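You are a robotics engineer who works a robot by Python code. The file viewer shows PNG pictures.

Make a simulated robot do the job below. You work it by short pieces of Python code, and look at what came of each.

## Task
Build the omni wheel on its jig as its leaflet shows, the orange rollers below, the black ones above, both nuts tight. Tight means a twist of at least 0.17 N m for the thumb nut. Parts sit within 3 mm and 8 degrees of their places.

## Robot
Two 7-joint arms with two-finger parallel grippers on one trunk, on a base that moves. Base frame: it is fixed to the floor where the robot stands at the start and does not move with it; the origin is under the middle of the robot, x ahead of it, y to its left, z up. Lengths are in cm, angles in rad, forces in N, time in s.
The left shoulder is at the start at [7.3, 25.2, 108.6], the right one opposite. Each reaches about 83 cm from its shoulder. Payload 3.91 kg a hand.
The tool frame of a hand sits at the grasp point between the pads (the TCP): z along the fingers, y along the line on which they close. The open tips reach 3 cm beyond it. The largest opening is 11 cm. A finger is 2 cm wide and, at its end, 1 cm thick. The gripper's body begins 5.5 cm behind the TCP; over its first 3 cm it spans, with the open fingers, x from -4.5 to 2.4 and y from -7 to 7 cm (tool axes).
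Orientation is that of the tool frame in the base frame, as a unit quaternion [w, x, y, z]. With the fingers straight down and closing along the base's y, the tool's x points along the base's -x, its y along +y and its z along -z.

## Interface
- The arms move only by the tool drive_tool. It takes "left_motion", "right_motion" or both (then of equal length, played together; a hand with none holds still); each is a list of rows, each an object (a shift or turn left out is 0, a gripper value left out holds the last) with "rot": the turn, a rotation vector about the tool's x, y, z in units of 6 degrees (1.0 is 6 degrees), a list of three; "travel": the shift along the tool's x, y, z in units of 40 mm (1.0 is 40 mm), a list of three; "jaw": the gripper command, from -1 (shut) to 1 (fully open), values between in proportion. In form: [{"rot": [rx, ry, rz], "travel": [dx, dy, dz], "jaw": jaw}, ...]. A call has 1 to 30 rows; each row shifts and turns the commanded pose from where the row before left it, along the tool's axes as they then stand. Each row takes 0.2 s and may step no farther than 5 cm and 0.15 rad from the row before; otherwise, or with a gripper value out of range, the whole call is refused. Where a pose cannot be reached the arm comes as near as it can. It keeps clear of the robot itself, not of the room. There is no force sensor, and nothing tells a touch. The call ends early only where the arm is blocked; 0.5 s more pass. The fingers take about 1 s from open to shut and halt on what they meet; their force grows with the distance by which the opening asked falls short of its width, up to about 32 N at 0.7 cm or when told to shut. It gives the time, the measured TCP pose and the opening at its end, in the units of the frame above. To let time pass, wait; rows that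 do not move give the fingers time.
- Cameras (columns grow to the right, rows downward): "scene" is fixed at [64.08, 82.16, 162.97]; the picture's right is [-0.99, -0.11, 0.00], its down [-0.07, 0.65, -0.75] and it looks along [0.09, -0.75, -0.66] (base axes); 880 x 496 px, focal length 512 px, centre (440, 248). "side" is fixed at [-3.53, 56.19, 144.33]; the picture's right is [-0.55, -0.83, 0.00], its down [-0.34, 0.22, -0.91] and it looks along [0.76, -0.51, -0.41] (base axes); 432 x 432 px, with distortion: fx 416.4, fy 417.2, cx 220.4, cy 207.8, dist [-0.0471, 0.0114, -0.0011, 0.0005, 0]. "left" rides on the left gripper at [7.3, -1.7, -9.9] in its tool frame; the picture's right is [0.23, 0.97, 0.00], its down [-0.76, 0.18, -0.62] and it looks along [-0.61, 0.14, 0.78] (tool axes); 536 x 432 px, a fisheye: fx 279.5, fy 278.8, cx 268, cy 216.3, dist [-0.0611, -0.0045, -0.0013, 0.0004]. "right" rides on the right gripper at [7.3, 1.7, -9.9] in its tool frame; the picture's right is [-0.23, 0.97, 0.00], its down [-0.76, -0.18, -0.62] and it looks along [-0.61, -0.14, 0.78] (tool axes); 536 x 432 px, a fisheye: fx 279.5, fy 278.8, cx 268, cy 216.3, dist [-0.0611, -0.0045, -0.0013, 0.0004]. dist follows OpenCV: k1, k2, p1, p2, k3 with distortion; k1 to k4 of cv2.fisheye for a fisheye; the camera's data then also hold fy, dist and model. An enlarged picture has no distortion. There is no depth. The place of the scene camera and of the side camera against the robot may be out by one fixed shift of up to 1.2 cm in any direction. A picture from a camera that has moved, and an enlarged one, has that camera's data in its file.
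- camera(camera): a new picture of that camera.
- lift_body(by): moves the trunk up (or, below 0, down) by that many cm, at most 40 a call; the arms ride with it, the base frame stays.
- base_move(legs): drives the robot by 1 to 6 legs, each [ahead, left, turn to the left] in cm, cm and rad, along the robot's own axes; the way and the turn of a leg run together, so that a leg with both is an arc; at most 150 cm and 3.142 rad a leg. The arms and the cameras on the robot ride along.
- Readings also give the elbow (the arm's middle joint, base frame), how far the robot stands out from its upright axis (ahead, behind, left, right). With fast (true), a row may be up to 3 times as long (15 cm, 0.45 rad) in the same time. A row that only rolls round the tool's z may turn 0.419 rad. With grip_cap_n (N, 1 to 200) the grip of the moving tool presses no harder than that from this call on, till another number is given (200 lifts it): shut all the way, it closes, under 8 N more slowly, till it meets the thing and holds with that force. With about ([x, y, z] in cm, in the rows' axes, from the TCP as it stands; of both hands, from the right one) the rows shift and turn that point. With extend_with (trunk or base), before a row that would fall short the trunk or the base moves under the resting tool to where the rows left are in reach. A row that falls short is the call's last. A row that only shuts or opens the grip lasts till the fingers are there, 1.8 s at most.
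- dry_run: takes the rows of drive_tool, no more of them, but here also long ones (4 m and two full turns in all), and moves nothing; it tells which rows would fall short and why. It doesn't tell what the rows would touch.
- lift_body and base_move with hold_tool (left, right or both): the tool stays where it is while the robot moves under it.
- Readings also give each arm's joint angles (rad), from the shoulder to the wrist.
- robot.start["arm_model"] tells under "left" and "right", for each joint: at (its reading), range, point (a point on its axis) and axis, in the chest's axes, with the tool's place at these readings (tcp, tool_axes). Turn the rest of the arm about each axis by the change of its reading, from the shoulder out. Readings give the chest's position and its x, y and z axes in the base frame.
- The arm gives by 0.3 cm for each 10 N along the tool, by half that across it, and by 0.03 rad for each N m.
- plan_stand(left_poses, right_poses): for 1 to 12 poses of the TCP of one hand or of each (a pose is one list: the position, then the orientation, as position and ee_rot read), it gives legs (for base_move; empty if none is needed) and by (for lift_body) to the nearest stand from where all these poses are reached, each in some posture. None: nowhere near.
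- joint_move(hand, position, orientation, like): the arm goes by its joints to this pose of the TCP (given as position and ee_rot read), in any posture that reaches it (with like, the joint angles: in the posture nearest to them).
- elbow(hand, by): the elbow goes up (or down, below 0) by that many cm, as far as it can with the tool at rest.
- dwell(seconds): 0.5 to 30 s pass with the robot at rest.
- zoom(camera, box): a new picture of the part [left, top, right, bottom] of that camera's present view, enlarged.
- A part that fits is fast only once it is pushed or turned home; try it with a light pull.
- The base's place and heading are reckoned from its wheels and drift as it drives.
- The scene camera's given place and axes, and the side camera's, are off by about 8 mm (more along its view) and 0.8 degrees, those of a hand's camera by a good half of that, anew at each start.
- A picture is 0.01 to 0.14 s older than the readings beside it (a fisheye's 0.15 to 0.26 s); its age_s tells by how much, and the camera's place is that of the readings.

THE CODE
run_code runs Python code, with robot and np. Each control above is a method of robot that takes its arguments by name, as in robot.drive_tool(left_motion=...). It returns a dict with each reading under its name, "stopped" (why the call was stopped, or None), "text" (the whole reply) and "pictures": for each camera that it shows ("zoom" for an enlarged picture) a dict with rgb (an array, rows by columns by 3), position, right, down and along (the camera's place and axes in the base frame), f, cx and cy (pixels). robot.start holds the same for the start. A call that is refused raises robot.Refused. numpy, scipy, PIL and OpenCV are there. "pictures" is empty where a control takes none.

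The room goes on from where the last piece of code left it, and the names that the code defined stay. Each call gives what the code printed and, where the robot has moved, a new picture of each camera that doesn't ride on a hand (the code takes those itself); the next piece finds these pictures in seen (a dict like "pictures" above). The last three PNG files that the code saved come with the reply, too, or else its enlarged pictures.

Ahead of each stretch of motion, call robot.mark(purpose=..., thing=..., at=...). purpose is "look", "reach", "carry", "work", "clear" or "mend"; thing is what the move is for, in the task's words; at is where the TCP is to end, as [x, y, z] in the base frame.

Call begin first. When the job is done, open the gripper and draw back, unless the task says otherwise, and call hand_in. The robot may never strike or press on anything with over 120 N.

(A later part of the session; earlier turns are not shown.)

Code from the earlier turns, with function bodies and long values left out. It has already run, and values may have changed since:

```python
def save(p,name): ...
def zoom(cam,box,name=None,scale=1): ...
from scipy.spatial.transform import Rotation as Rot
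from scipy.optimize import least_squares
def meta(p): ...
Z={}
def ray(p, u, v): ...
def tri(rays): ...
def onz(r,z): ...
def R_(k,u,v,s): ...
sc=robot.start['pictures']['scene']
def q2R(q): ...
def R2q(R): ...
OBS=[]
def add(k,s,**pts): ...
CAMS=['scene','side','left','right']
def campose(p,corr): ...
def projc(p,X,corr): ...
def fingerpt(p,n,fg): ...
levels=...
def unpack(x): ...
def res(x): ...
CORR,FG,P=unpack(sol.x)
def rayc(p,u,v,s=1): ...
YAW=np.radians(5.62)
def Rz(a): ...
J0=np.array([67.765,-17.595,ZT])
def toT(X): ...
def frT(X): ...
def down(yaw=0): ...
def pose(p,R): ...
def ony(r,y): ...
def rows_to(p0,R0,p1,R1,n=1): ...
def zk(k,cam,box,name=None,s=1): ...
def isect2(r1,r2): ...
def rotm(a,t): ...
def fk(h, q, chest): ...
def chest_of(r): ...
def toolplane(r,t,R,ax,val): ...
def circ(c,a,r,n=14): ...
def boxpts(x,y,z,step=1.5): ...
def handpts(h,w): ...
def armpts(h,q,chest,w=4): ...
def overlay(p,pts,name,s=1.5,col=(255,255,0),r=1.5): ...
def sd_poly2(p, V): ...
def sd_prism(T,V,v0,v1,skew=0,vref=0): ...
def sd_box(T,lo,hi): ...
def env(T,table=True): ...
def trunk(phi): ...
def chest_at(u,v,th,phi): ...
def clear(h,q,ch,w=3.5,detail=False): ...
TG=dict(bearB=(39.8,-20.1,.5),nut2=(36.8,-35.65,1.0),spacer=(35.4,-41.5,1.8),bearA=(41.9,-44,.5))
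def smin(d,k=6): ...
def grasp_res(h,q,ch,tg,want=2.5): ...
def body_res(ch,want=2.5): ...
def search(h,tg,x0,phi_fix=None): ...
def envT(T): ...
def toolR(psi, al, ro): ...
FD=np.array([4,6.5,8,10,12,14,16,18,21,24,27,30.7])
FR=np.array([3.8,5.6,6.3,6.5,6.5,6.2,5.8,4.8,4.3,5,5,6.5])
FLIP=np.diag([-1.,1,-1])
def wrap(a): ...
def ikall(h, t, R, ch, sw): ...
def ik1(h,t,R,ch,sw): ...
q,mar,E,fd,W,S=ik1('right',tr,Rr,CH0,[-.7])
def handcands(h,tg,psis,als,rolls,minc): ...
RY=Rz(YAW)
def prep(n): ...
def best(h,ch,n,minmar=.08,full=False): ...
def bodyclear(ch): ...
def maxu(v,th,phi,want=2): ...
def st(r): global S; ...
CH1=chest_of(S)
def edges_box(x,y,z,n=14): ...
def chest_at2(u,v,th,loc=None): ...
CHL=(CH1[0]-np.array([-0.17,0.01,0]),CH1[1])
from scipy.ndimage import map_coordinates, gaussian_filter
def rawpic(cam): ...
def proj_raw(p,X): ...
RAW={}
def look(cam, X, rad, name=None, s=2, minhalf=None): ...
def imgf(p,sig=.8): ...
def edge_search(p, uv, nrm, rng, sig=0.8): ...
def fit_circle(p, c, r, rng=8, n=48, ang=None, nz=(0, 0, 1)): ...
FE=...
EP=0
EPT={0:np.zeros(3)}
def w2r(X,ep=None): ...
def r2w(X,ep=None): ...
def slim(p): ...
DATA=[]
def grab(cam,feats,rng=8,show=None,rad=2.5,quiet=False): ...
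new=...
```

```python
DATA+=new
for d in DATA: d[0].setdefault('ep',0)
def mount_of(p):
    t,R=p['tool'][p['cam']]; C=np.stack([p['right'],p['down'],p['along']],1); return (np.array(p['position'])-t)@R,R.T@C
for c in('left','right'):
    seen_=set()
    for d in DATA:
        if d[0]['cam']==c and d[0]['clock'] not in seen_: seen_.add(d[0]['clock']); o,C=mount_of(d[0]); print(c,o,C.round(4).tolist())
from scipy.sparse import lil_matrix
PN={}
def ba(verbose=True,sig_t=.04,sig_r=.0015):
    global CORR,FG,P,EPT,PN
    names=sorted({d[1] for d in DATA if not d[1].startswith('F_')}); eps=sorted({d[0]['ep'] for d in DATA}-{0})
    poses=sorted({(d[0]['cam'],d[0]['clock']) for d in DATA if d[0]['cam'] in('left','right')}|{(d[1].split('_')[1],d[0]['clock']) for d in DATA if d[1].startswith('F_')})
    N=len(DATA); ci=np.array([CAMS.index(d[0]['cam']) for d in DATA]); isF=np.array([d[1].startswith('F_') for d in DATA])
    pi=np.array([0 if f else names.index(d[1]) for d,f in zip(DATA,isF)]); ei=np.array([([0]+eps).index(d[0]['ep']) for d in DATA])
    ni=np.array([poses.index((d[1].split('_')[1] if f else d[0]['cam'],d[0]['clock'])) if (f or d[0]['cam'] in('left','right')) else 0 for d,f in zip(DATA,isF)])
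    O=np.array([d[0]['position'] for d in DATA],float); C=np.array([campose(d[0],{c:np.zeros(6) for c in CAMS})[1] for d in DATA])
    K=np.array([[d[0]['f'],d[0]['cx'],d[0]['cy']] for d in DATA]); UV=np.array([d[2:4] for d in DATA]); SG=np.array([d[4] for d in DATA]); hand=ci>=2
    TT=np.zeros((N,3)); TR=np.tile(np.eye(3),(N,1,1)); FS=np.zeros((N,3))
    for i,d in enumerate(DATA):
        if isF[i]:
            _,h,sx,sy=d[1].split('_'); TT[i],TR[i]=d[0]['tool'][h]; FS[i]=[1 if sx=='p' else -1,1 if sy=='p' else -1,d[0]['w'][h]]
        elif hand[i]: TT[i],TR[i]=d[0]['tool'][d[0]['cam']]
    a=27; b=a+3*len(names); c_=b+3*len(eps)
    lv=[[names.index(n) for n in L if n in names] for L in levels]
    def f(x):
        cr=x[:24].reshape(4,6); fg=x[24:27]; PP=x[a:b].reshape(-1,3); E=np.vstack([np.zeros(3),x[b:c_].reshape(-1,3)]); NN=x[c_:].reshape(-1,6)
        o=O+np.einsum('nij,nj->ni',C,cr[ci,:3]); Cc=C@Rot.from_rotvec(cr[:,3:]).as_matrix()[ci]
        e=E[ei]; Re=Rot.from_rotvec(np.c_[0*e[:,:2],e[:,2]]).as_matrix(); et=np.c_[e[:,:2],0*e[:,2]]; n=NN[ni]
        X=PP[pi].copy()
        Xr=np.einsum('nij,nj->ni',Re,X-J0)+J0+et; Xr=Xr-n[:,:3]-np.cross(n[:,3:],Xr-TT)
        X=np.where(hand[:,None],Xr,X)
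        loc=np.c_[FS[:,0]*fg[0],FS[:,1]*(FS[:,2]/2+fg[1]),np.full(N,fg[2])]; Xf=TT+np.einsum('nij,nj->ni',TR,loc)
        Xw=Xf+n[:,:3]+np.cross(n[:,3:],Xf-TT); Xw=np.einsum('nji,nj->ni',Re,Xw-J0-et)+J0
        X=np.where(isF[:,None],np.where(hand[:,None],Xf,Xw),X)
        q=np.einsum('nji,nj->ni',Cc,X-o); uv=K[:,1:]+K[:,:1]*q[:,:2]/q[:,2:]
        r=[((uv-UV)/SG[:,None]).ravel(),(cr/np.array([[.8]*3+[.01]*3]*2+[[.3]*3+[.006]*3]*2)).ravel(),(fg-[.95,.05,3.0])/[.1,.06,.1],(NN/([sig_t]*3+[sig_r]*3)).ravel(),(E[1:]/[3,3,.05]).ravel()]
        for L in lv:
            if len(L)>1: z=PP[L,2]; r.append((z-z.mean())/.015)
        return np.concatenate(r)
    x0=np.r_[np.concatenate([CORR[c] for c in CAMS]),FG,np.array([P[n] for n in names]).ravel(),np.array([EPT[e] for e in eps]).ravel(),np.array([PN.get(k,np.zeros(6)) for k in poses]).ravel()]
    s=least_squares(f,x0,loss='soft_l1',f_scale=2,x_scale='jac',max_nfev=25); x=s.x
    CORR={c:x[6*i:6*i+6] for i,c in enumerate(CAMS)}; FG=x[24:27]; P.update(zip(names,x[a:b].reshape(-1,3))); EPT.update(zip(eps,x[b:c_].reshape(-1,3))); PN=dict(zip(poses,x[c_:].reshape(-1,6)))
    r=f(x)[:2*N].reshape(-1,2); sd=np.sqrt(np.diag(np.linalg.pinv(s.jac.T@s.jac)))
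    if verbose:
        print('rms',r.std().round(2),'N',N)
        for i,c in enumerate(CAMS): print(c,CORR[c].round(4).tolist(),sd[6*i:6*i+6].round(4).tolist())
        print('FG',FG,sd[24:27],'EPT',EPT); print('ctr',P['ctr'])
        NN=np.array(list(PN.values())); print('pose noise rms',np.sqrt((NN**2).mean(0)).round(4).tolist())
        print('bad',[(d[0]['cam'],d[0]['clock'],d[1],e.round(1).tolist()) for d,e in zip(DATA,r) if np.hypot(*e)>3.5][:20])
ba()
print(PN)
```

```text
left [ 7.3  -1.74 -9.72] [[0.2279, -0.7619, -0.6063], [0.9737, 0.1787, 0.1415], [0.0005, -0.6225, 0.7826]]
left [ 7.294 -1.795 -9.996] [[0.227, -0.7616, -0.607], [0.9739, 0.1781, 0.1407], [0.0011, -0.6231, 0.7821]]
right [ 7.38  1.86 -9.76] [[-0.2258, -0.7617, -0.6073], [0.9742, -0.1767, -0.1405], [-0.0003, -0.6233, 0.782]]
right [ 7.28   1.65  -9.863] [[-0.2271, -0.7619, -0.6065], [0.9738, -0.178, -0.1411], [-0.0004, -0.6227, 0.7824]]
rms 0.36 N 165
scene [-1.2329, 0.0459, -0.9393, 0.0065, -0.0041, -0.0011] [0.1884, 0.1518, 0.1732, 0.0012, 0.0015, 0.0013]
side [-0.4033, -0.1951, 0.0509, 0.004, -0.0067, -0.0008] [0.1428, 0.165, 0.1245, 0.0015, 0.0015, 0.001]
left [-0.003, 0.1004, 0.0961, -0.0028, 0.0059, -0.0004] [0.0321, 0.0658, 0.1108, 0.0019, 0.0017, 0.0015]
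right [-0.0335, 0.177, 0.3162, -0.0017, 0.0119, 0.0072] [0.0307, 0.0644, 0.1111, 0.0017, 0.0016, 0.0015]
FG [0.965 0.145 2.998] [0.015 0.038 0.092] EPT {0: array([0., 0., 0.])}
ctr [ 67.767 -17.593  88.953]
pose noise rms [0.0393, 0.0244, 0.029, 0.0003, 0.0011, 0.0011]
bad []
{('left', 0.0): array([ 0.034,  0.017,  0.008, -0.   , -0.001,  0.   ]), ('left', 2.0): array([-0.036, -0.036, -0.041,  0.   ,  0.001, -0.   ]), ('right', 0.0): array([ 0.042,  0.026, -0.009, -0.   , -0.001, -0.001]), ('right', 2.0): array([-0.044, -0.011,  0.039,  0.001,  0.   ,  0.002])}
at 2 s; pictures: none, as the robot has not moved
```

```python
def orth(C):
    U,_,Vt=np.linalg.svd(C); return U@Vt
MOUNT={'right':(np.array([7.3,1.70,-9.9]),orth(np.array([[-0.2266,-0.7618,-0.6068],[0.9740,-0.1775,-0.1411],[0,-0.6229,0.7823]]))),
       'left':(np.array([7.3,-1.70,-9.9]),orth(np.array([[0.2266,-0.7618,-0.6068],[0.9740,0.1775,0.1411],[0,-0.6229,0.7823]])))}
def tool_from_cam(p):
    o,C=MOUNT[p['cam']]; R=orth(np.stack([p['right'],p['down'],p['along']],1))@C.T; return np.array(p['position'])-R@o,R
TC={}
for d in DATA:
    if d[0]['cam'] in MOUNT: TC[d[0]['cam'],d[0]['clock']]=tool_from_cam(d[0])
for k,v in TC.items(): print(k,v[0],Rot.from_matrix(v[1]@FLIP).as_rotvec().round(4).tolist())
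for d in DATA: d[0]['tool']={h:TC[h,d[0]['clock']] for h in MOUNT}
ba(); print(PN)
x,y,hd=S['robot x, y, heading']
goal=frT([-37.5,-5,0])[:2]; th=YAW+np.radians(52)-hd
d=Rz(-hd)[:2,:2]@(goal-[x,y]); V=np.array([[np.sin(th),-(1-np.cos(th))],[1-np.cos(th),np.sin(th)]])/th
al=np.linalg.solve(V,d); print(d,al,th,goal)
robot.mark(purpose='reach',thing='thumb nut behind the leaflet',at=[107.9,-49.5,88.7])
r=st(robot.base_move(legs=[[float(al[0]),float(al[1]),float(th)]])); print(r['text'])
print(toT(list(r['robot x, y, heading'][:2])+[0]))
```

```text
('right', 0.0) [ 38.217 -20.032 112.864] [0.0001, -0.0005, 0.0009]
('left', 0.0) [ 53.954  19.424 104.826] [-0.0005, 0.0004, 0.0013]
('right', 2.0) [ 38.427 -20.02  124.671] [-0.0016, 0.0002, -0.0005]
('left', 2.0) [ 54.09   19.439 116.738] [-0.0029, -0.0004, 0.0023]
rms 0.36 N 165
scene [-1.2162, 0.1451, -0.538, 0.0069, -0.003, -0.0001] [0.1875, 0.1522, 0.1723, 0.0012, 0.0015, 0.0013]
side [-0.5169, -0.0562, 0.347, 0.0041, -0.0048, -0.0005] [0.1424, 0.1655, 0.1241, 0.0015, 0.0015, 0.001]
left [-0.0103, 0.0035, 0.2126, -0.0026, 0.0046, 0.0004] [0.032, 0.0674, 0.1118, 0.0019, 0.0017, 0.0015]
right [0.1346, 0.0218, 0.3751, -0.0018, 0.0104, 0.0079] [0.0304, 0.0655, 0.1118, 0.0017, 0.0016, 0.0014]
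FG [0.962 0.132 2.959] [0.015 0.037 0.094] EPT {0: array([0., 0., 0.])}
ctr [ 67.624 -17.515  88.923]
pose noise rms [0.0396, 0.0194, 0.0338, 0.0004, 0.0012, 0.0011]
bad []
{('left', 0.0): array([ 0.025,  0.026,  0.029,  0.   , -0.002,  0.   ]), ('left', 2.0): array([-0.041, -0.024, -0.057,  0.001,  0.002, -0.001]), ('right', 0.0): array([ 0.051,  0.009, -0.003,  0.   , -0.001, -0.001]), ('right', 2.0): array([-0.037, -0.013,  0.023,  0.   ,  0.001,  0.001])}
[ 31.157 -26.191] [ 15.279 -39.634] 1.0076587149991327 [ 30.935 -26.243]
clock: 6.0
left_position: [42.49, 30.82, 117.02]
left_ee_rot: [0.0, -0.493, 0.87, 0.0]
left_width: 10.99
left_joint angles: [1.874, 0.513, -1.129, 1.41, 1.501, -2.009, 0.885]
left_elbow: [15.57, 23.92, 123.15]
right_position: [68.28, -3.11, 124.84]
right_ee_rot: [0.001, -0.493, 0.87, 0.0]
right_width: 11.0
right_joint angles: [-0.147, 2.513, 0.853, 1.927, -0.749, 1.424, -2.239]
right_elbow: [77.17, -32.77, 146.41]
trunk travel left (down, up): [-47.1, 4.4]
robot x, y, heading: [31.19, -25.7, 1.026]
stands out: [59.2, 28.0, 47.1, 50.6]
chest position: [32.18, -23.97, 122.18]
chest axes: [[0.493, 0.819, -0.2936], [-0.8568, 0.5157, -0.0002], [0.1512, 0.2516, 0.9559]]
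[-37.193  -4.484 -85.1  ]
at 6 s; pictures: scene, side
```

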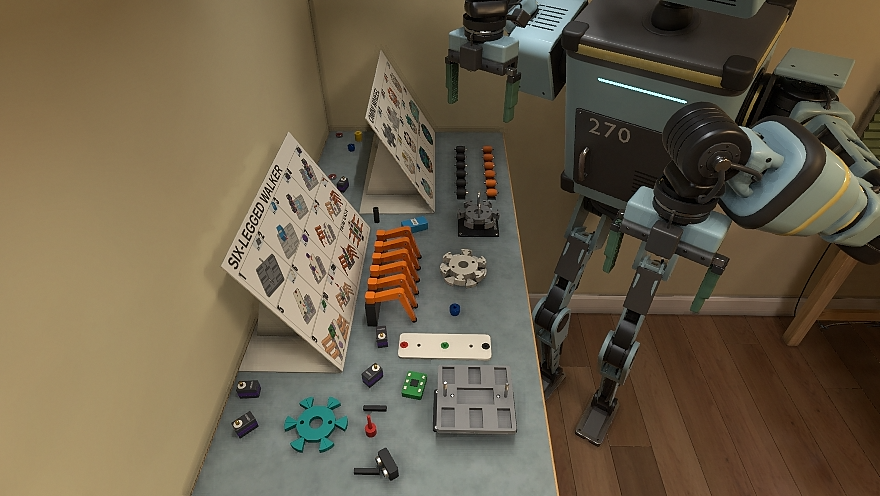

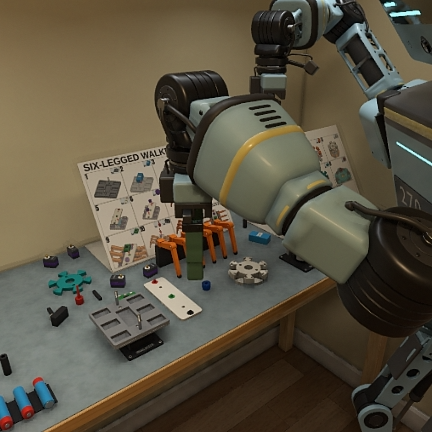

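```python
def fix_tool(p):
    for h in MOUNT:
        if h not in RAW or RAW[h][0]!=S['clock']: RAW[h]=(S['clock'],rawpic(h))
    p['tool']={h:tool_from_cam(RAW[h][1]) for h in MOUNT}
_look=look
def look(cam,X,rad,name=None,s=2,minhalf=None):
    z=_look(cam,X,rad,name,s,minhalf)
    if z is not None: fix_tool(z)
    return z
EP=1; EPT[1]=np.zeros(3)
allp=np.array([P[n] for n in FE])
p=look('right',P['wc']*.5+P['ctr']*.5,22); overlay(p,w2r(allp),'a.png',2,r=2)
p=look('left',P['dgrn'],22); overlay(p,w2r(allp),'b.png',2,r=2)
zk('t1','scene',[480,0,880,460]); ch=chest_of(S)
overlay('t1',[edges_box((-17,12.2),(-17.5,17.5),(-34,12),25)@ch[1].T+ch[0],edges_box((-7,7),(-20,20),(-46,-34))@ch[1].T+ch[0]],'c.png',1.6)
print('other leg',toT(onz(rayc(dict(sc,cam='scene'),793,343),0)))
```

```text
other leg [-131.892  -33.114  -85.1  ]
at 6 s; pictures: a.png, b.png, c.png
```

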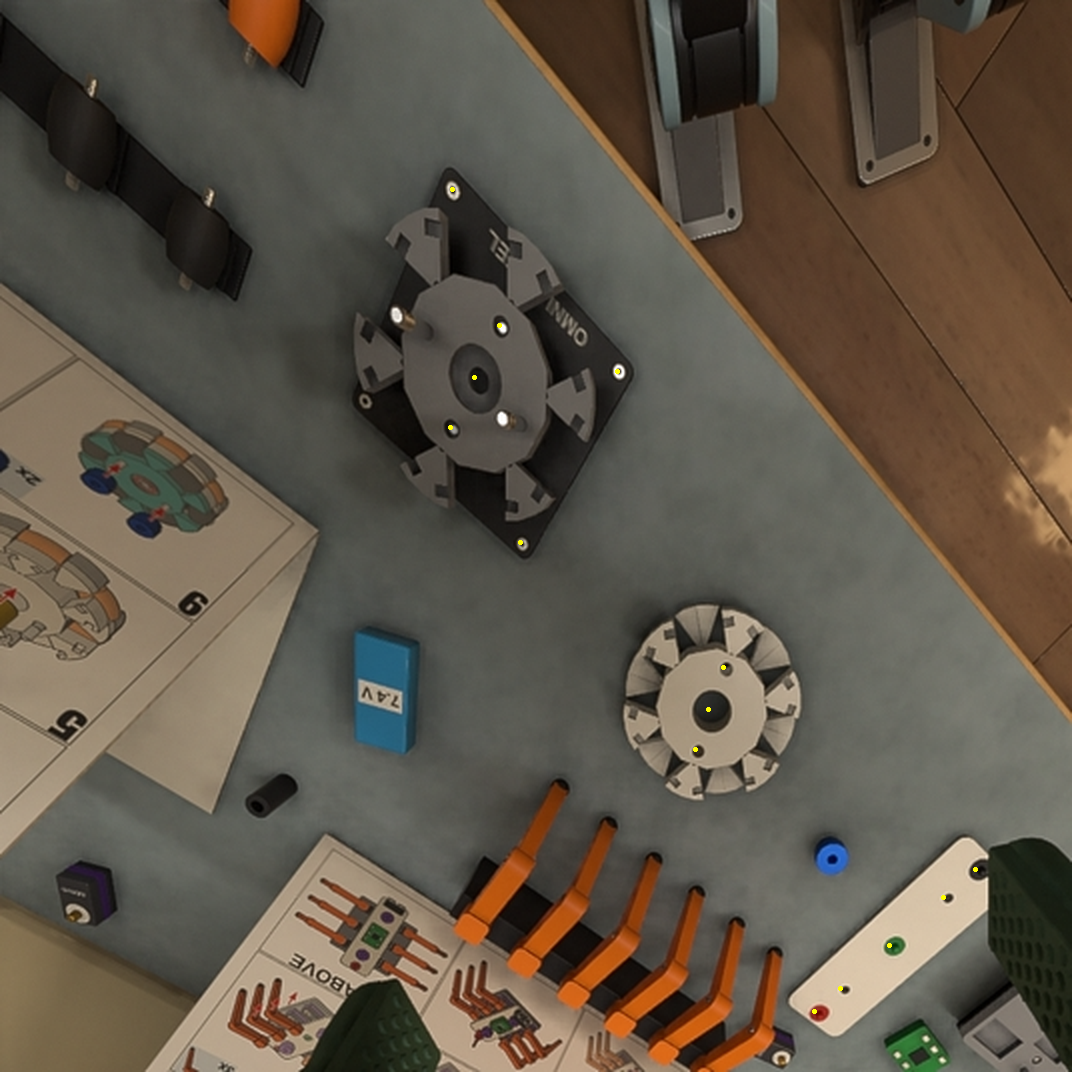

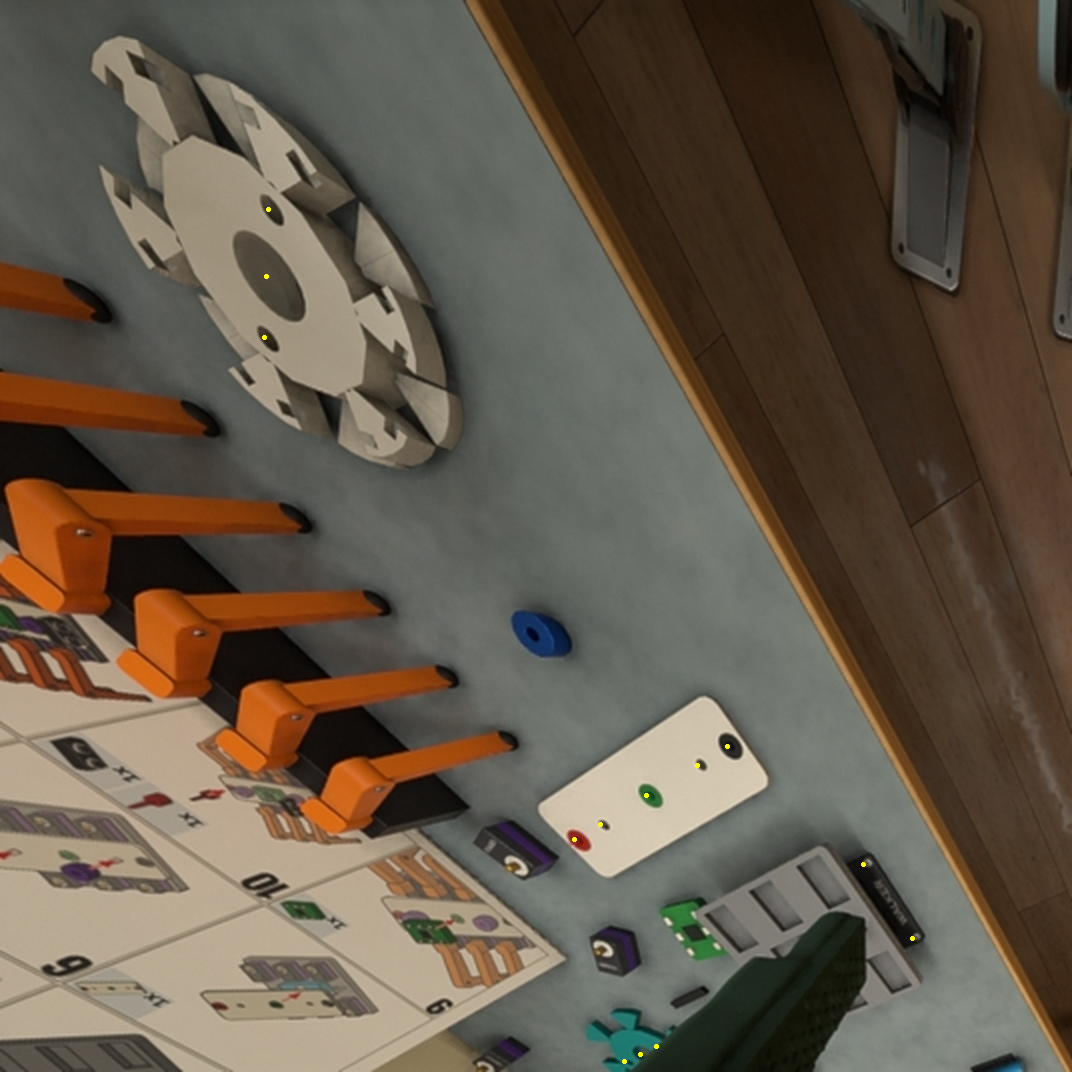

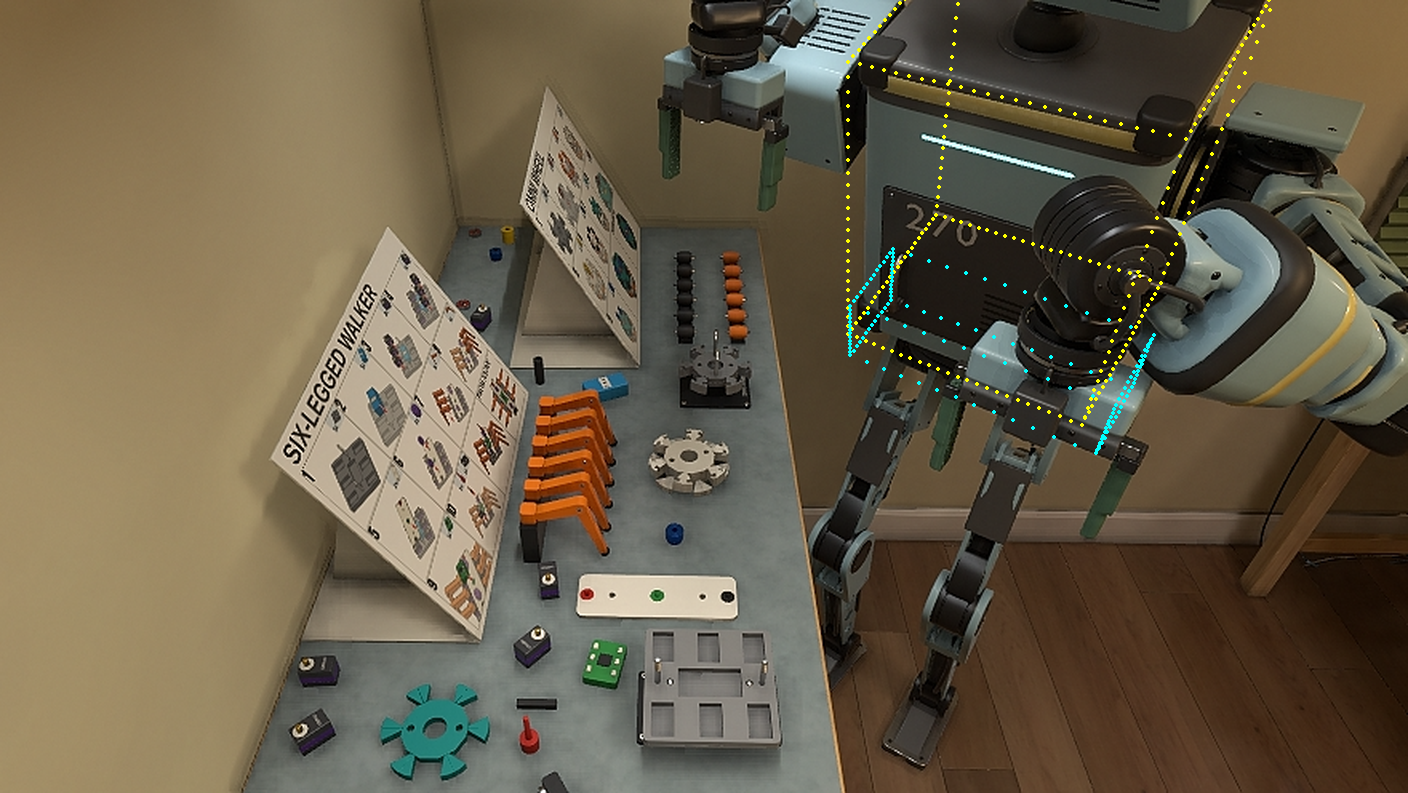

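```python
new=grab('right',['holeN','holeF','ctr','scrNL','scrNR','scrFL','dblk','dgrn','dred','dhN','dhF','wc','whN','whF'],rng=16)+grab('left',['dblk','dgrn','dred','dhN','dhF','wsR','wsL','wc','whN','whF','holeN','ctr'],rng=16)
DATA+=new; ba(); print(PN)
save(RAW['right'][1],'a.png')
```

```text
right holeN [1.6 1.5] 0.343 0.09 1.9 True 1218
right holeF [1.4 2.3] 0.341 0.05 2.0 True 926
right ctr [1.5 2.3] 1.152 0.09 1.6 True 1059
right scrNL [2.4 0.2] 0.254 0.16 5.3 True 1303
right scrNR [0.1 0.9] 0.257 0.24 4.0 True 1186
right scrFL [2.1 2.4] 0.268 0.08 3.0 True 966
right dblk [9.6 0.1] 0.792 0.05 4.4 True 1426
right dgrn [10.1  2.1] 0.793 0.05 3.5 True 1636
right dred [9.8 3.8] 0.787 0.04 3.8 True 1768
right dhN [9.8 1. ] 0.354 0.03 4.0 True 1509
right dhF [9.9 3.1] 0.351 0.05 3.8 True 1728
right wc [5.6 3.1] 1.146 0.08 2.7 True 1393
right whN [5.7 2.8] 0.361 0.07 2.2 True 1306
right whF [6.  3.6] 0.359 0.07 3.1 True 1465
left dblk [ 5.4 -1.3] 0.779 0.04 4.7 True 792
left dgrn [ 5.3 -0.1] 0.78 0.03 3.4 True 688
left dred [5.1 0.8] 0.767 0.04 3.7 True 593
left dhN [ 5.6 -0.8] 0.346 0.02 3.9 True 754
left dhF [5.2 0.4] 0.338 0.04 4.0 True 623
left wsR [ 9.1 -3.9] 0.285 0.12 2.8 True 1275
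left wsL [10.4 -5.4] 0.283 0.07 2.8 True 1511
left wc [3.  1.2] 1.136 0.04 2.2 True 420
left whN [2.6 0.5] 0.349 0.04 3.4 True 418
left whF [3.1 1.2] 0.343 0.05 3.8 True 399
rms 0.36 N 189
scene [-1.2392, 0.0602, -0.6726, 0.0064, -0.0036, 0.0003] [0.1713, 0.1352, 0.1455, 0.001, 0.0014, 0.0012]
side [-0.4738, -0.0277, 0.3195, 0.005, -0.0057, -0.0001] [0.1389, 0.1613, 0.1121, 0.0014, 0.0015, 0.0009]
left [0.0109, -0.0248, 0.2473, -0.0048, 0.0037, -0.0007] [0.0277, 0.065, 0.11, 0.0014, 0.0014, 0.0013]
right [0.1282, -0.0138, 0.4514, -0.0035, 0.0107, 0.0077] [0.0271, 0.0644, 0.1095, 0.0013, 0.0013, 0.0013]
FG [0.959 0.105 2.95 ] [0.015 0.035 0.095] EPT {0: array([0., 0., 0.]), 1: array([-0.023,  0.15 ,  0.006])}
ctr [ 67.71  -17.517  88.947]
pose noise rms [0.0475, 0.0179, 0.0873, 0.0005, 0.0009, 0.0009]
bad []
{('left', 0.0): array([ 0.044,  0.025,  0.03 ,  0.   , -0.001,  0.   ]), ('left', 2.0): array([-0.069, -0.025, -0.058,  0.001,  0.001, -0.001]), ('left', 6.0): array([-0.004,  0.016,  0.029, -0.   , -0.   ,  0.   ]), ('right', 0.0): array([ 0.067,  0.008,  0.022,  0.   , -0.001, -0.001]), ('right', 2.0): array([-0.048, -0.01 ,  0.053,  0.001,  0.   ,  0.001]), ('right', 6.0): array([ 0.004, -0.016, -0.193, -0.001, -0.   ,  0.   ])}
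at 6 s; pictures: a.png
```

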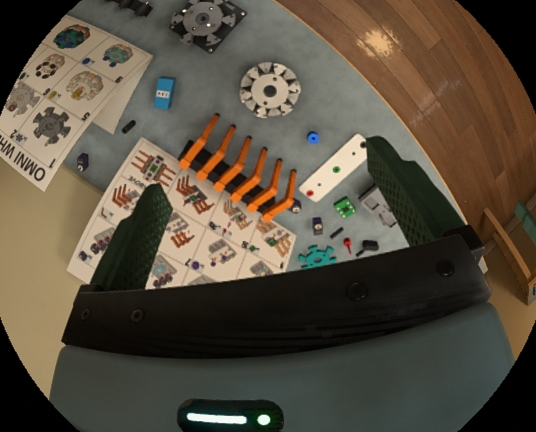

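```python
ba(False,sig_t=.09)
J0=np.array([P['ctr'][0],P['ctr'][1],P['ctr'][2]-3.815]); print(J0)
ZT=J0[2]
for n,(u,v,h) in dict(bearA=(516,149,.7),bearB=(454,526,.7),nut2=(624,247,1.63),spacer=(687,134,2.9)).items():
    print(n,toT(onz(rayc('sc_far',u,v,1.5),ZT+h)))
CHA=chest_at2(-28.3,-10,np.radians(52.8))
def posture(h,t,R,ch,sw,w=3.5,br=None):
    q,mar,E,fd,W,Sh=ik1(h,t,R,ch,sw); return q,mar
def evalpose(h,tgT,psi,al,ro,ch,branch=2,sws=np.radians(np.arange(-60,61,5)),d=2.6):
    R=RY@toolR(*np.radians([psi,al,ro])); t=frT(tgT)-R[:,2]*d
    q,mar,E,fd,W,Sh=ik1(h,t,R,ch,sws)
    cf=(envT(toT(W[:,None,:]+fd[:,None,:]*FD[None,:,None]))-FR).min(1)
    body,_=handpts(h,3.5); chand=min(envT(toT(body@R.T+t)).min(),envT(toT(W[:1]))[0]-4.4)
    return q,mar,cf,chand,sws
for n in['nut2','spacer','bearB','bearA']:
    print('==',n)
    for psi in range(-105,106,15):
        bs=None
        for al in np.arange(-30,31,2.5):
            for ro in ([0] if n!='bearA' else [0,3,6,9]):
                q,mar,cf,c,sws=evalpose('right',np.array(TG[n]),psi,al,ro,CHA)
                m=mar[:,2:].max(1); ok=m>.2
                if not ok.any(): continue
                sc=np.where(ok,np.minimum(cf,c),-9); i=sc.argmax()
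                if bs is None or sc[i]>bs[0]: bs=(sc[i],al,ro,c,cf[i],np.degrees(sws[i]),np.degrees(sws[ok&(cf>1)]),q[i,2+mar[i,2:].argmax()])
        if bs and bs[0]>.3: print(psi,np.round(bs[:6],1),'sw ok',(bs[6].min().round(),bs[6].max().round()) if len(bs[6]) else None,bs[7].round(2))
```

```text
[ 67.712 -17.52   85.145]
bearA [ 41.764 -43.956   0.7  ]
bearB [ 39.666 -20.146   0.7  ]
nut2 [ 36.663 -35.614   1.63 ]
spacer [ 35.195 -40.989   2.9  ]
== nut2
-105 [  2.5 -12.5   0.    2.5   2.6  10. ] sw ok (np.float64(-25.0), np.float64(15.0)) [-0.52  2.31 -0.79  1.69 -0.13  0.4  -1.34]
-90 [ 1.9 -5.   0.   2.9  1.9 20. ] sw ok (np.float64(-15.0), np.float64(20.0)) [-0.59  2.36 -0.89  1.72 -2.49 -0.41  0.8 ]
-75 [ 2.3 15.   0.   2.4  2.3 30. ] sw ok (np.float64(-10.0), np.float64(45.0)) [-0.71  2.26 -0.99  1.54 -2.14 -0.9   0.2 ]
-60 [ 2.4  5.   0.   2.7  2.4 25. ] sw ok (np.float64(-20.0), np.float64(30.0)) [-0.64  2.32 -0.95  1.63 -2.27 -0.65  0.07]
-45 [ 2.7  5.   0.   2.9  2.7 25. ] sw ok (np.float64(-20.0), np.float64(30.0)) [-0.65  2.33 -0.94  1.62 -2.32 -0.66 -0.15]
-30 [ 2.8  5.   0.   2.8  2.8 15. ] sw ok (np.float64(-25.0), np.float64(25.0)) [-0.51  2.26 -0.91  1.61 -2.62 -0.58 -0.19]
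-15 [ 2.4  7.5  0.   2.4  3.4 15. ] sw ok (np.float64(-25.0), np.float64(30.0)) [-0.54  2.25 -0.89  1.57  0.44  0.64  2.78]
0 [  2.1   7.5   0.    2.1   2.2 -20. ] sw ok (np.float64(-25.0), np.float64(25.0)) [ 0.07  2.   -0.95  1.57  2.51 -0.68  0.18]
15 [  1.5   7.5   0.    1.5   1.9 -25. ] sw ok (np.float64(-25.0), np.float64(25.0)) [ 0.17  1.97 -0.97  1.59  2.33 -0.72  0.05]
30 [  1.9  10.    0.    1.9   2.3 -25. ] sw ok (np.float64(-30.0), np.float64(20.0)) [ 0.1   1.97 -0.9   1.57  2.28 -0.76 -0.14]
45 [  2.1  10.    0.    2.1   2.4 -20. ] sw ok (np.float64(-30.0), np.float64(20.0)) [-0.02  2.02 -0.85  1.61  2.3  -0.68 -0.38]
60 [ 2.5  5.   0.   2.6  2.5 20. ] sw ok (np.float64(-25.0), np.float64(20.0)) [-0.6   2.35 -0.88  1.68 -2.57 -0.48 -1.74]
75 [ 2.5 12.5  0.   2.5  2.6 10. ] sw ok (np.float64(-25.0), np.float64(15.0)) [-0.52  2.31 -0.79  1.69 -0.13  0.4   1.8 ]
90 [ 1.9  5.   0.   2.9  1.9 20. ] sw ok (np.float64(-15.0), np.float64(20.0)) [-0.59  2.36 -0.89  1.72 -2.49 -0.41 -2.34]
105 [ 2.  -2.5  0.   2.6  2.  25. ] sw ok (np.float64(-10.0), np.float64(25.0)) [-0.64  2.34 -0.95  1.67  0.91  0.59  0.29]
== spacer
-105 [  2.2 -30.    0.    2.4   2.2  15. ] sw ok (np.float64(-20.0), np.float64(15.0)) [-0.64  2.33 -0.76  1.66  2.55 -0.5   2.25]
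-90 [ 1.1 -5.   0.   1.7  1.1 25. ] sw ok (np.float64(15.0), np.float64(30.0)) [-0.56  2.3  -1.04  1.7  -2.34 -0.47  0.56]
-75 [ 1.2  5.   0.   1.5  1.2 35. ] sw ok (np.float64(15.0), np.float64(50.0)) [-0.7   2.28 -1.09  1.61 -2.08 -0.78  0.09]
-60 [ 1.5  5.   0.   1.7  1.5 35. ] sw ok (np.float64(5.0), np.float64(50.0)) [-0.7   2.28 -1.08  1.6  -2.12 -0.78 -0.12]
-45 [ 1.4  2.5  0.   1.6  1.4 30. ] sw ok (np.float64(15.0), np.float64(45.0)) [-0.62  2.28 -1.07  1.63 -2.21 -0.67 -0.33]
-30 [ 1.   2.5  0.   1.   1.4 15. ] sw ok (np.float64(15.0), np.float64(40.0)) [-0.37  2.19 -1.09  1.63 -2.62 -0.54 -0.31]
-15 [ 1.1  7.5  0.   1.1  2.4 10. ] sw ok (np.float64(10.0), np.float64(45.0)) [-0.31  2.14 -1.06  1.54  0.25  0.64  2.8 ]
0 [ 1.8 12.5  0.   1.8  3.3  5. ] sw ok (np.float64(-15.0), np.float64(45.0)) [-0.29  2.1  -1.    1.46  0.    0.74  2.75]
15 [  1.6  12.5   0.    1.6   2.4 -15. ] sw ok (np.float64(-20.0), np.float64(40.0)) [ 0.11  2.   -1.08  1.49  2.57 -0.78 -0.22]
30 [  1.7  15.    0.    1.7   2.3 -20. ] sw ok (np.float64(-20.0), np.float64(35.0)) [ 0.16  1.97 -1.05  1.5   2.37 -0.83 -0.31]
45 [  2.2  15.    0.    2.2   2.3 -15. ] sw ok (np.float64(-20.0), np.float64(30.0)) [ 0.03  2.03 -1.    1.56  2.36 -0.74 -0.52]
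60 [ 2.5 17.5  0.   2.5  2.6  0. ] sw ok (np.float64(-25.0), np.float64(25.0)) [-0.29  2.15 -0.9   1.61 -0.57  0.58  2.3 ]
75 [ 2.2 30.   0.   2.4  2.2 15. ] sw ok (np.float64(-20.0), np.float64(15.0)) [-0.64  2.33 -0.76  1.66  2.55 -0.5  -0.89]
90 [ 1.  15.   0.   1.2  1.  20. ] sw ok None [-0.54  2.33 -0.95  1.75  0.27  0.28  1.11]
== bearB
-105 [ 1.3 27.5  0.   1.3  1.3  5. ] sw ok (np.float64(-5.0), np.float64(15.0)) [-0.54  2.26 -0.7   1.7  -1.95 -0.61  0.59]
-90 [  0.7 -30.    0.    0.7   2.5 -50. ] sw ok (np.float64(-50.0), np.float64(-20.0)) [-0.9   1.98  0.47  1.52 -1.56  1.32 -0.35]
-75 [  1.4 -30.    0.    1.4   1.5 -30. ] sw ok (np.float64(-45.0), np.float64(-20.0)) [-0.71  2.2   0.04  1.65 -1.49  1.   -0.44]
-60 [  1.5 -17.5   0.    1.5   1.6 -20. ] sw ok (np.float64(-40.0), np.float64(-15.0)) [-0.54  2.26 -0.25  1.74  1.76 -0.61  2.37]
-45 [  1.7 -10.    0.    1.7   1.8 -30. ] sw ok (np.float64(-40.0), np.float64(-10.0)) [-0.38  2.09 -0.28  1.75  1.74 -0.61  1.99]
-30 [  2.3  -7.5   0.    2.4   2.3 -10. ] sw ok (np.float64(-45.0), np.float64(-10.0)) [-0.5   2.32 -0.43  1.75  2.3  -0.31  1.34]
-15 [  2.4  -5.    0.    2.4   2.6 -20. ] sw ok (np.float64(-45.0), np.float64(-5.0)) [-0.4   2.18 -0.4   1.72  2.15 -0.42  1.13]
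0 [  2.4  -2.5   0.    2.4   2.7 -30. ] sw ok (np.float64(-50.0), np.float64(-10.0)) [-0.32  2.06 -0.35  1.69  2.05 -0.56  0.87]
15 [  2.   -2.5   0.    2.    2.2 -40. ] sw ok (np.float64(-50.0), np.float64(-15.0)) [-0.2   1.94 -0.34  1.69  1.88 -0.68  0.68]
30 [  1.8  -2.5   0.    1.8   2.2 -40. ] sw ok (np.float64(-50.0), np.float64(-5.0)) [-0.2   1.93 -0.35  1.68  1.9  -0.67  0.39]
45 [  1.6 -10.    0.    1.6   1.8 -20. ] sw ok (np.float64(-30.0), np.float64(0.0)) [-0.31  2.14 -0.51  1.76  2.35 -0.27 -0.17]
60 [  1.5 -17.5   0.    1.5   1.5   5. ] sw ok (np.float64(-15.0), np.float64(5.0)) [-0.54  2.36 -0.66  1.77 -1.96 -0.38 -2.23]
75 [  1.3 -27.5   0.    1.3   1.3   5. ] sw ok (np.float64(-5.0), np.float64(15.0)) [-0.54  2.26 -0.7   1.7  -1.95 -0.61 -2.55]
90 [  0.7 -27.5   0.    0.7   0.8 -35. ] sw ok (np.float64(-30.0), np.float64(15.0)) [ 0.1   1.86 -0.77  1.58 -0.24  0.52  1.44]
105 [  1.4  30.    0.    1.4   1.5 -30. ] sw ok (np.float64(-45.0), np.float64(-20.0)) [-0.71  2.2   0.04  1.65  1.65 -1.   -0.44]
== bearA
-60 [  0.3 -30.    0.    0.3   0.5   5. ] sw ok None [-0.45  2.16 -0.81  1.67  1.4  -0.29  2.51]
-45 [  0.7 -25.    3.    0.8   0.7  30. ] sw ok None [-0.77  2.34 -0.9   1.67 -1.46 -0.16 -0.92]
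-30 [  1.1 -20.    6.    1.3   1.1  30. ] sw ok (np.float64(15.0), np.float64(35.0)) [-0.74  2.31 -0.93  1.63 -1.71 -0.26 -0.95]
-15 [  1.1 -17.5   9.    1.1   1.1  25. ] sw ok (np.float64(20.0), np.float64(35.0)) [-0.65  2.26 -0.95  1.63 -1.8  -0.23 -1.19]
0 [  0.8 -12.5   9.    0.8   1.2   5. ] sw ok (np.float64(5.0), np.float64(40.0)) [-0.28  2.1  -1.01  1.58  0.08  0.17  2.72]
105 [ 0.3 30.   9.   0.7  0.3 25. ] sw ok None [-0.74  2.34 -0.83  1.69  0.46 -0.08  0.75]
at 6 s; pictures: none, as the robot has not moved
```

```python
TG=dict(bearB=(39.7,-20.15,.5),nut2=(36.7,-35.62,1.0),spacer=(35.25,-41.2,1.8),bearA=(41.8,-43.96,.5))
x,y,hd=S['robot x, y, heading']
goal=w2r(frT([-28.3,-10,0]))[:2]; d=Rz(-hd)[:2,:2]@(goal-[x,y]); print(d)
robot.mark(purpose='reach',thing='thumb nut behind the leaflet',at=[107.9,-49.5,88.7])
r=st(robot.base_move(legs=[[float(d[0]),float(d[1]),0.0]])); print(r['text'])
EP=2; EPT[2]=EPT[1].copy()
new=grab('right',['holeN','holeF','ctr','scrNL','scrNR','scrFL','dblk','dgrn','dred','dhN','dhF','wc','whN','whF'],rng=12,quiet=True)+grab('left',['dblk','dgrn','dred','dhN','dhF','wsR','wsL','wc','whN','whF','thN','thF','tc'],rng=12,quiet=True)
print(len(new)); DATA+=new; ba(sig_t=.09)
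def chw(r=None):
    c,R=chest_of(r or S); e=EPT[EP]; return r2w(c),Rz(-e[2])@R
print(toT(r2w(list(r['robot x, y, heading'][:2])+[0])),bodyclear(chw()),toT(chw()[0]+chw()[1]@[2,-25.2,0]))
save(RAW['right'][1],'a.png')
```

```text
[  0.979 -10.368]
clock: 8.0
left_position: [51.74, 26.31, 116.95]
left_ee_rot: [-0.001, -0.493, 0.87, 0.001]
left_width: 10.99
left_joint angles: [1.874, 0.513, -1.129, 1.41, 1.501, -2.009, 0.885]
left_elbow: [24.4, 19.08, 122.91]
right_position: [77.63, -7.55, 125.06]
right_ee_rot: [0.001, -0.493, 0.87, 0.0]
right_width: 11.0
right_joint angles: [-0.147, 2.513, 0.853, 1.927, -0.749, 1.424, -2.239]
right_elbow: [86.6, -37.08, 146.39]
trunk travel left (down, up): [-47.1, 4.4]
robot x, y, heading: [40.76, -30.0, 1.028]
stands out: [59.2, 28.0, 47.0, 50.7]
chest position: [41.57, -28.58, 122.2]
chest axes: [[0.4917, 0.8198, -0.2934], [-0.8575, 0.5145, 0.0006], [0.1515, 0.2513, 0.956]]
21
rms 0.35 N 210
scene [-1.1943, 0.0546, -0.7106, 0.0063, -0.0041, -0.0002] [0.1875, 0.1404, 0.18, 0.001, 0.0015, 0.0013]
side [-0.4273, -0.0469, 0.303, 0.0047, -0.0062, -0.0006] [0.159, 0.1637, 0.1487, 0.0014, 0.0016, 0.001]
left [0.0108, -0.0308, 0.2465, -0.0049, 0.0036, -0.0015] [0.0285, 0.0642, 0.1112, 0.0012, 0.0014, 0.0013]
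right [0.1321, -0.0026, 0.4304, -0.003, 0.0107, 0.0073] [0.0276, 0.0637, 0.1104, 0.0012, 0.0014, 0.0014]
FG [0.96  0.111 2.951] [0.015 0.036 0.095] EPT {0: array([0., 0., 0.]), 1: array([-0.038,  0.155,  0.006]), 2: array([0.151, 0.023, 0.006])}
ctr [ 67.723 -17.525  88.935]
pose noise rms [0.0665, 0.0185, 0.092, 0.0004, 0.0006, 0.0007]
bad []
[-28.256  -9.616 -85.145] (np.float64(2.7901254270783404), np.float64(9.542828283567623)) [ -6.011 -21.902  36.453]
at 8 s; pictures: scene, side, a.png
```

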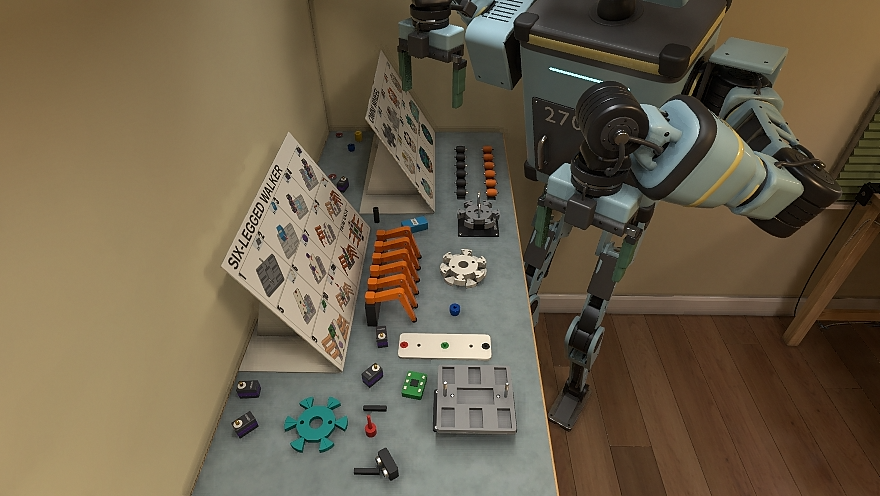

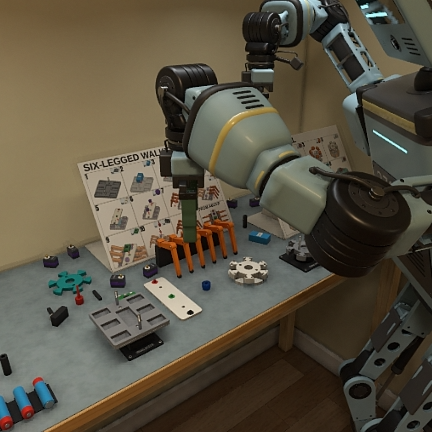

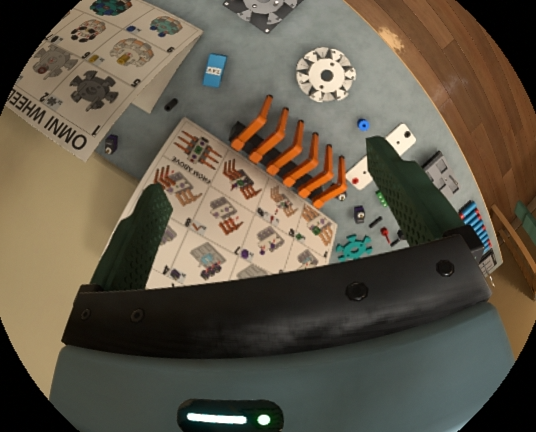

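```python
from scipy.spatial.transform import Slerp
from scipy.interpolate import PchipInterpolator
def swivel_of(h,q,ch):
    Ps=fk(h,q,ch)[0]; Sh,E,W=Ps[1],Ps[3],Ps[5]; n=(W-Sh)/np.linalg.norm(W-Sh); up=np.array([0,0,1.])-n*n[2]; up/=np.linalg.norm(up); lf=np.cross(up,n)
    return np.arctan2((E-Sh)@lf,(E-Sh)@up)
def now(h):
    # best guess of the true TCP pose (world), from reading, camera place and joints
    if h not in RAW or RAW[h][0]!=S['clock']: RAW[h]=(S['clock'],rawpic(h))
    t1,R1=np.array(S[h+'_position']),q2R(S[h+'_ee_rot']); t2,R2=tool_from_cam(RAW[h][1])
    return r2w((t1+t2)/2),Rz(-EPT[EP][2])@orth(R1+R2)
def K(u,v,z,psi,al=0,ro=0): return np.array([u,v,z,psi,al,ro],float)   # fingertip centre in table axes, degrees
def kpose(k):
    R=RY@toolR(*np.radians(k[3:6])); return frT(k[:3])-R[:,2]*3.0,R
def kof(t,R,near=0):
    M=FLIP@(RY.T@R); a=Rot.from_matrix(M).as_euler('ZYX',degrees=True); psi=-a[0]; psi=near+(psi-near+180)%360-180
    return np.r_[toT(t+R[:,2]*3.0),psi,a[1],a[2]]
def spline(keys,vmax=4.2,wmax=7.5,ease=True,vend=None):
    keys=np.array(keys,float); d=np.diff(keys,axis=0)
    ln=np.maximum(np.linalg.norm(d[:,:3],axis=1)/vmax,np.linalg.norm(d[:,3:6],axis=1)/wmax)+1e-6; s=np.r_[0,np.cumsum(ln)]
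    f=PchipInterpolator(s,keys); ss=np.linspace(0,s[-1],600); Kk=f(ss); ps=[kpose(k) for k in Kk]
    T=np.array([p[0] for p in ps]); Rr=Rot.from_matrix(np.array([p[1] for p in ps]))
    dl=np.maximum.reduce([np.linalg.norm(np.diff(T,axis=0),axis=1)/vmax,np.linalg.norm(np.diff(Kk[:,:3],axis=0),axis=1)/vmax,np.degrees((Rr[:-1].inv()*Rr[1:]).magnitude())/wmax]); c=np.r_[0,np.cumsum(dl)]; L=c[-1]
    steps=[]
    if ease and L>2.5:
        head=[.45] if ease in(True,'in') else []; tail=[.6,.25] if ease in (True,'out') else []
        n=int(np.ceil(L-sum(head)-sum(tail))); steps=head+[(L-sum(head)-sum(tail))/n]*n+tail
    else: n=max(1,int(np.ceil(L))); steps=[L/n]*n
    return f(np.interp(np.cumsum(steps),c+np.arange(len(c))*1e-12,ss))
def envT2(T):
    sh=T.shape[:-1]; T=T.reshape(-1,3); D=env(T); return np.minimum.reduce([D[k] for k in D]).reshape(sh)
def feas(h,k,ch,br=2,w=3.5,sws=np.radians(np.arange(-120,121,5))):
    t,R=kpose(k); q,mar,E,fd,W,Sh=ik1(h,t,R,ch,sws)
    cf=(envT(toT(W[:,None,:]+fd[:,None,:]*FD[None,:,None]))-FR).min(1)
    up=toT(Sh+(E-Sh)[:,None,:]*np.array([.5,.7,.85])[None,:,None]); cf=np.minimum(cf,(envT(up)-5.5).min(1))
    body,tips=handpts(h,w); chand=min(envT(toT(np.vstack([body,tips])@R.T+t)).min(),envT(toT(W[:1]))[0]-4.4)
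    return q[:,br],mar[:,br],cf,chand,np.degrees(sws)
def report(h,path,ch,br=2,w=3.5,cmin=1.2):
    for k in path:
        q,mar,cf,c,sw=feas(h,k,ch,br,w); ok=(mar>.03)&(cf>cmin); 
        if ok.any():
            i=np.where(ok)[0]; j=i[len(i)//2]; print(k.round(1),'hand',round(c,1),'sw',sw[i[0]],sw[i[-1]],'(gaps)' if len(i)!=i[-1]-i[0]+1 else '','clear only',sw[cf>cmin][[0,-1]],q[j].round(2))
        else: print(k.round(1),'hand',round(c,1),'NONE',sw[cf>cmin][[0,-1]] if (cf>cmin).any() else '')
chA=chw(); k0=kof(*now('right')); print(k0,np.degrees(swivel_of('right',S['right_joint angles'],chA)))
for n in['nut2','spacer']:
    for psi in(-135,-120,-105,-95):
        for al in(-5,-10,-15,-20,-25,-30):
            k=K(*TG[n][:2],TG[n][2]-.4,psi,al); q,mar,cf,c,sw=feas('right',k,chA); ok=(mar>.1)&(cf>1.2)
            if ok.any() and c>1.3: print(n,psi,al,round(c,1),sw[ok][[0,-1]],cf[ok].max().round(1))
```

```text
[10.76   8.866 36.812 53.068 -0.134  0.06 ] -53.104696205566405
nut2 -105 -5 2.7 [-15.  35.] 2.1
nut2 -105 -10 2.8 [-20.  30.] 2.4
nut2 -105 -15 2.5 [-25.  25.] 2.6
nut2 -105 -20 2.2 [-30.  10.] 2.8
nut2 -105 -25 1.9 [-30.  10.] 2.8
nut2 -105 -30 1.6 [-35.  15.] 2.9
nut2 -95 -5 2.7 [-10.  30.] 1.9
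nut2 -95 -10 2.9 [-15.  25.] 2.0
nut2 -95 -15 2.9 [-15.  25.] 2.0
nut2 -95 -20 3.0 [-15.  10.] 2.0
nut2 -95 -25 2.9 [-15.  15.] 1.9
nut2 -95 -30 2.8 [-15.  15.] 1.7
spacer -120 -5 1.6 [15. 50.] 1.6
spacer -120 -10 1.8 [-10.  45.] 2.2
spacer -105 -5 1.4 [15. 35.] 1.3
spacer -105 -10 1.6 [20. 45.] 1.6
spacer -105 -15 1.7 [-5. 40.] 1.8
spacer -105 -20 1.8 [-10.  35.] 2.0
spacer -105 -25 1.8 [-15.  15.] 2.1
spacer -105 -30 1.8 [-15.  20.] 2.1
at 8 s; pictures: none, as the robot has not moved
```

```python
gN=K(36.7,-35.62,.55,-105,-12)
keys=[k0,K(24,-2,32,-10,0),K(34,-13,29,-70,-5),K(37.5,-25,22,-100,-10),K(37,-34,8,-105,-12),gN]
path=spline(keys); print(len(path)); report('right',path,chA)
```

```text
29
[11.5  8.3 36.5 49.7 -0.1  0.1] hand 18.8 sw -95.0 -50.0  clear only [-120.  120.] [-0.39  2.37  1.17  1.94  2.22 -1.6   1.11]
[13.2  7.1 35.9 42.4 -0.1  0. ] hand 16.7 sw -95.0 -50.0  clear only [-120.  120.] [-0.35  2.33  1.1   1.95  2.21 -1.59  1.18]
[14.8  5.8 35.3 35.1 -0.   0. ] hand 14.7 sw -100.0 -50.0  clear only [-120.  120.] [-0.4   2.26  1.15  1.97  2.16 -1.64  1.3 ]
[16.4  4.6 34.7 27.8 -0.   0. ] hand 12.7 sw -100.0 -45.0  clear only [-120.  120.] [-0.25  2.25  0.94  1.98  2.19 -1.57  1.33]
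[18.   3.3 34.1 20.5 -0.   0. ] hand 10.9 sw -100.0 -45.0  clear only [-120.  120.] [-0.2   2.22  0.86  1.99  2.18 -1.56  1.41]
[19.5  2.1 33.5 13.2 -0.   0. ] hand 9.2 sw -100.0 -45.0  clear only [-120.  120.] [-0.14  2.19  0.78  1.99  2.17 -1.55  1.48]
[20.9  0.8 33.   5.9 -0.   0. ] hand 7.8 sw -100.0 -45.0  clear only [-120.  120.] [-0.09  2.17  0.69  1.99  2.16 -1.54  1.55]
[22.4 -0.5 32.5 -1.4 -0.   0. ] hand 6.6 sw -100.0 -45.0  clear only [-120.  120.] [-0.03  2.14  0.6   1.99  2.15 -1.53  1.62]
[23.8 -1.8 32.1 -8.7 -0.   0. ] hand 5.8 sw -100.0 -40.0  clear only [-120.  120.] [ 0.03  2.13  0.51  1.99  2.14 -1.53  1.7 ]
[ 25.1  -3.   31.7 -16.   -0.1   0. ] hand 5.2 sw -100.0 -40.0  clear only [-120.  120.] [ 0.09  2.11  0.43  1.98  2.12 -1.52  1.77]
[ 26.4  -4.2  31.3 -23.3  -0.4   0. ] hand 4.8 sw -100.0 -40.0  clear only [-120.  120.] [ 0.14  2.1   0.36  1.97  2.11 -1.52  1.85]
[ 27.7  -5.4  31.1 -30.6  -0.8   0. ] hand 4.5 sw -100.0 -40.0  clear only [-120.  120.] [ 0.18  2.09  0.29  1.95  2.09 -1.52  1.93]
[ 29.   -6.5  30.8 -37.9  -1.4   0. ] hand 4.3 sw -100.0 -40.0  clear only [-120.  120.] [ 0.22  2.09  0.23  1.93  2.07 -1.52  2.02]
[ 30.2  -7.7  30.5 -45.1  -2.2   0. ] hand 4.3 sw -100.0 -40.0  clear only [-120.  120.] [ 0.25  2.08  0.18  1.91  2.06 -1.53  2.1 ]
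[ 31.4  -9.1  30.2 -52.4  -2.9   0. ] hand 4.4 sw -100.0 -40.0  clear only [-120.  120.] [ 0.28  2.07  0.12  1.9   2.04 -1.54  2.19]
[ 32.5 -10.5  29.8 -59.6  -3.8   0. ] hand 4.7 sw -100.0 -35.0  clear only [-115.  120.] [ 0.32  2.13  0.01  1.88  2.07 -1.48  2.24]
[ 33.6 -12.2  29.3 -66.9  -4.6   0. ] hand 5.0 sw -100.0 -35.0  clear only [-115.  120.] [ 0.36  2.12 -0.06  1.86  2.05 -1.49  2.32]
[ 34.6 -14.2  28.6 -74.1  -5.5   0. ] hand 5.5 sw -100.0 -35.0  clear only [-115.  120.] [ 0.4   2.11 -0.13  1.84  2.03 -1.49  2.4 ]
[ 35.5 -16.4  27.5 -81.4  -6.6   0. ] hand 4.9 sw -75.0 -35.0  clear only [-110.  120.] [ 0.39  2.23 -0.28  1.83  2.11 -1.37  2.41]
[ 36.4 -19.   26.1 -88.6  -7.7   0. ] hand 4.1 sw -65.0 -29.999999999999996  clear only [-110.  120.] [ 0.35  2.33 -0.42  1.81  2.2  -1.25  2.4 ]
[ 37.2 -22.1  24.2 -95.7  -9.    0. ] hand 2.9 sw -55.0 -25.0  clear only [-55. 120.] [ 0.33  2.35 -0.53  1.79  2.23 -1.19  2.43]
[  37.5  -25.3   21.7 -100.3  -10.1    0. ] hand 2.2 sw -50.0 -20.0  clear only [-50. 110.] [ 0.3   2.36 -0.64  1.79  2.25 -1.1   2.42]
[  37.4  -28.1   18.7 -102.3  -10.8    0. ] hand 2.1 sw -45.0 -14.999999999999998  clear only [-45. 105.] [ 0.26  2.36 -0.74  1.8   2.26 -1.    2.4 ]
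[  37.3  -30.4   15.3 -103.7  -11.4    0. ] hand 2.1 sw -40.0 -5.0  clear only [-40.  95.] [ 0.13  2.38 -0.82  1.8   2.37 -0.84  2.31]
[  37.2  -32.4   11.8 -104.6  -11.8    0. ] hand 2.2 sw -40.0 0.0  clear only [-40.  90.] [ 0.12  2.3  -0.86  1.79  2.3  -0.78  2.35]
[  37.  -34.    8. -105.  -12.    0.] hand 2.3 sw -35.0 0.0  clear only [-35.  85.] [ 0.01  2.26 -0.88  1.76  2.33 -0.67  2.32]
[  36.8  -35.     4.1 -105.   -12.     0. ] hand 2.5 sw -35.0 29.999999999999996 (gaps) clear only [-35.  70.] [-0.13  2.21 -0.85  1.73  2.38 -0.57  2.28]
[  36.7  -35.5    1.6 -105.   -12.     0. ] hand 2.6 sw -29.999999999999996 35.0 (gaps) clear only [-30.  60.] [-0.26  2.19 -0.81  1.7   2.48 -0.49  2.21]
[  36.7  -35.6    0.6 -105.   -12.     0. ] hand 2.6 sw -20.0 35.0 (gaps) clear only [-20.  55.] [-0.44  2.26 -0.8   1.68  2.82 -0.41  1.94]
at 8 s; pictures: none, as the robot has not moved
```

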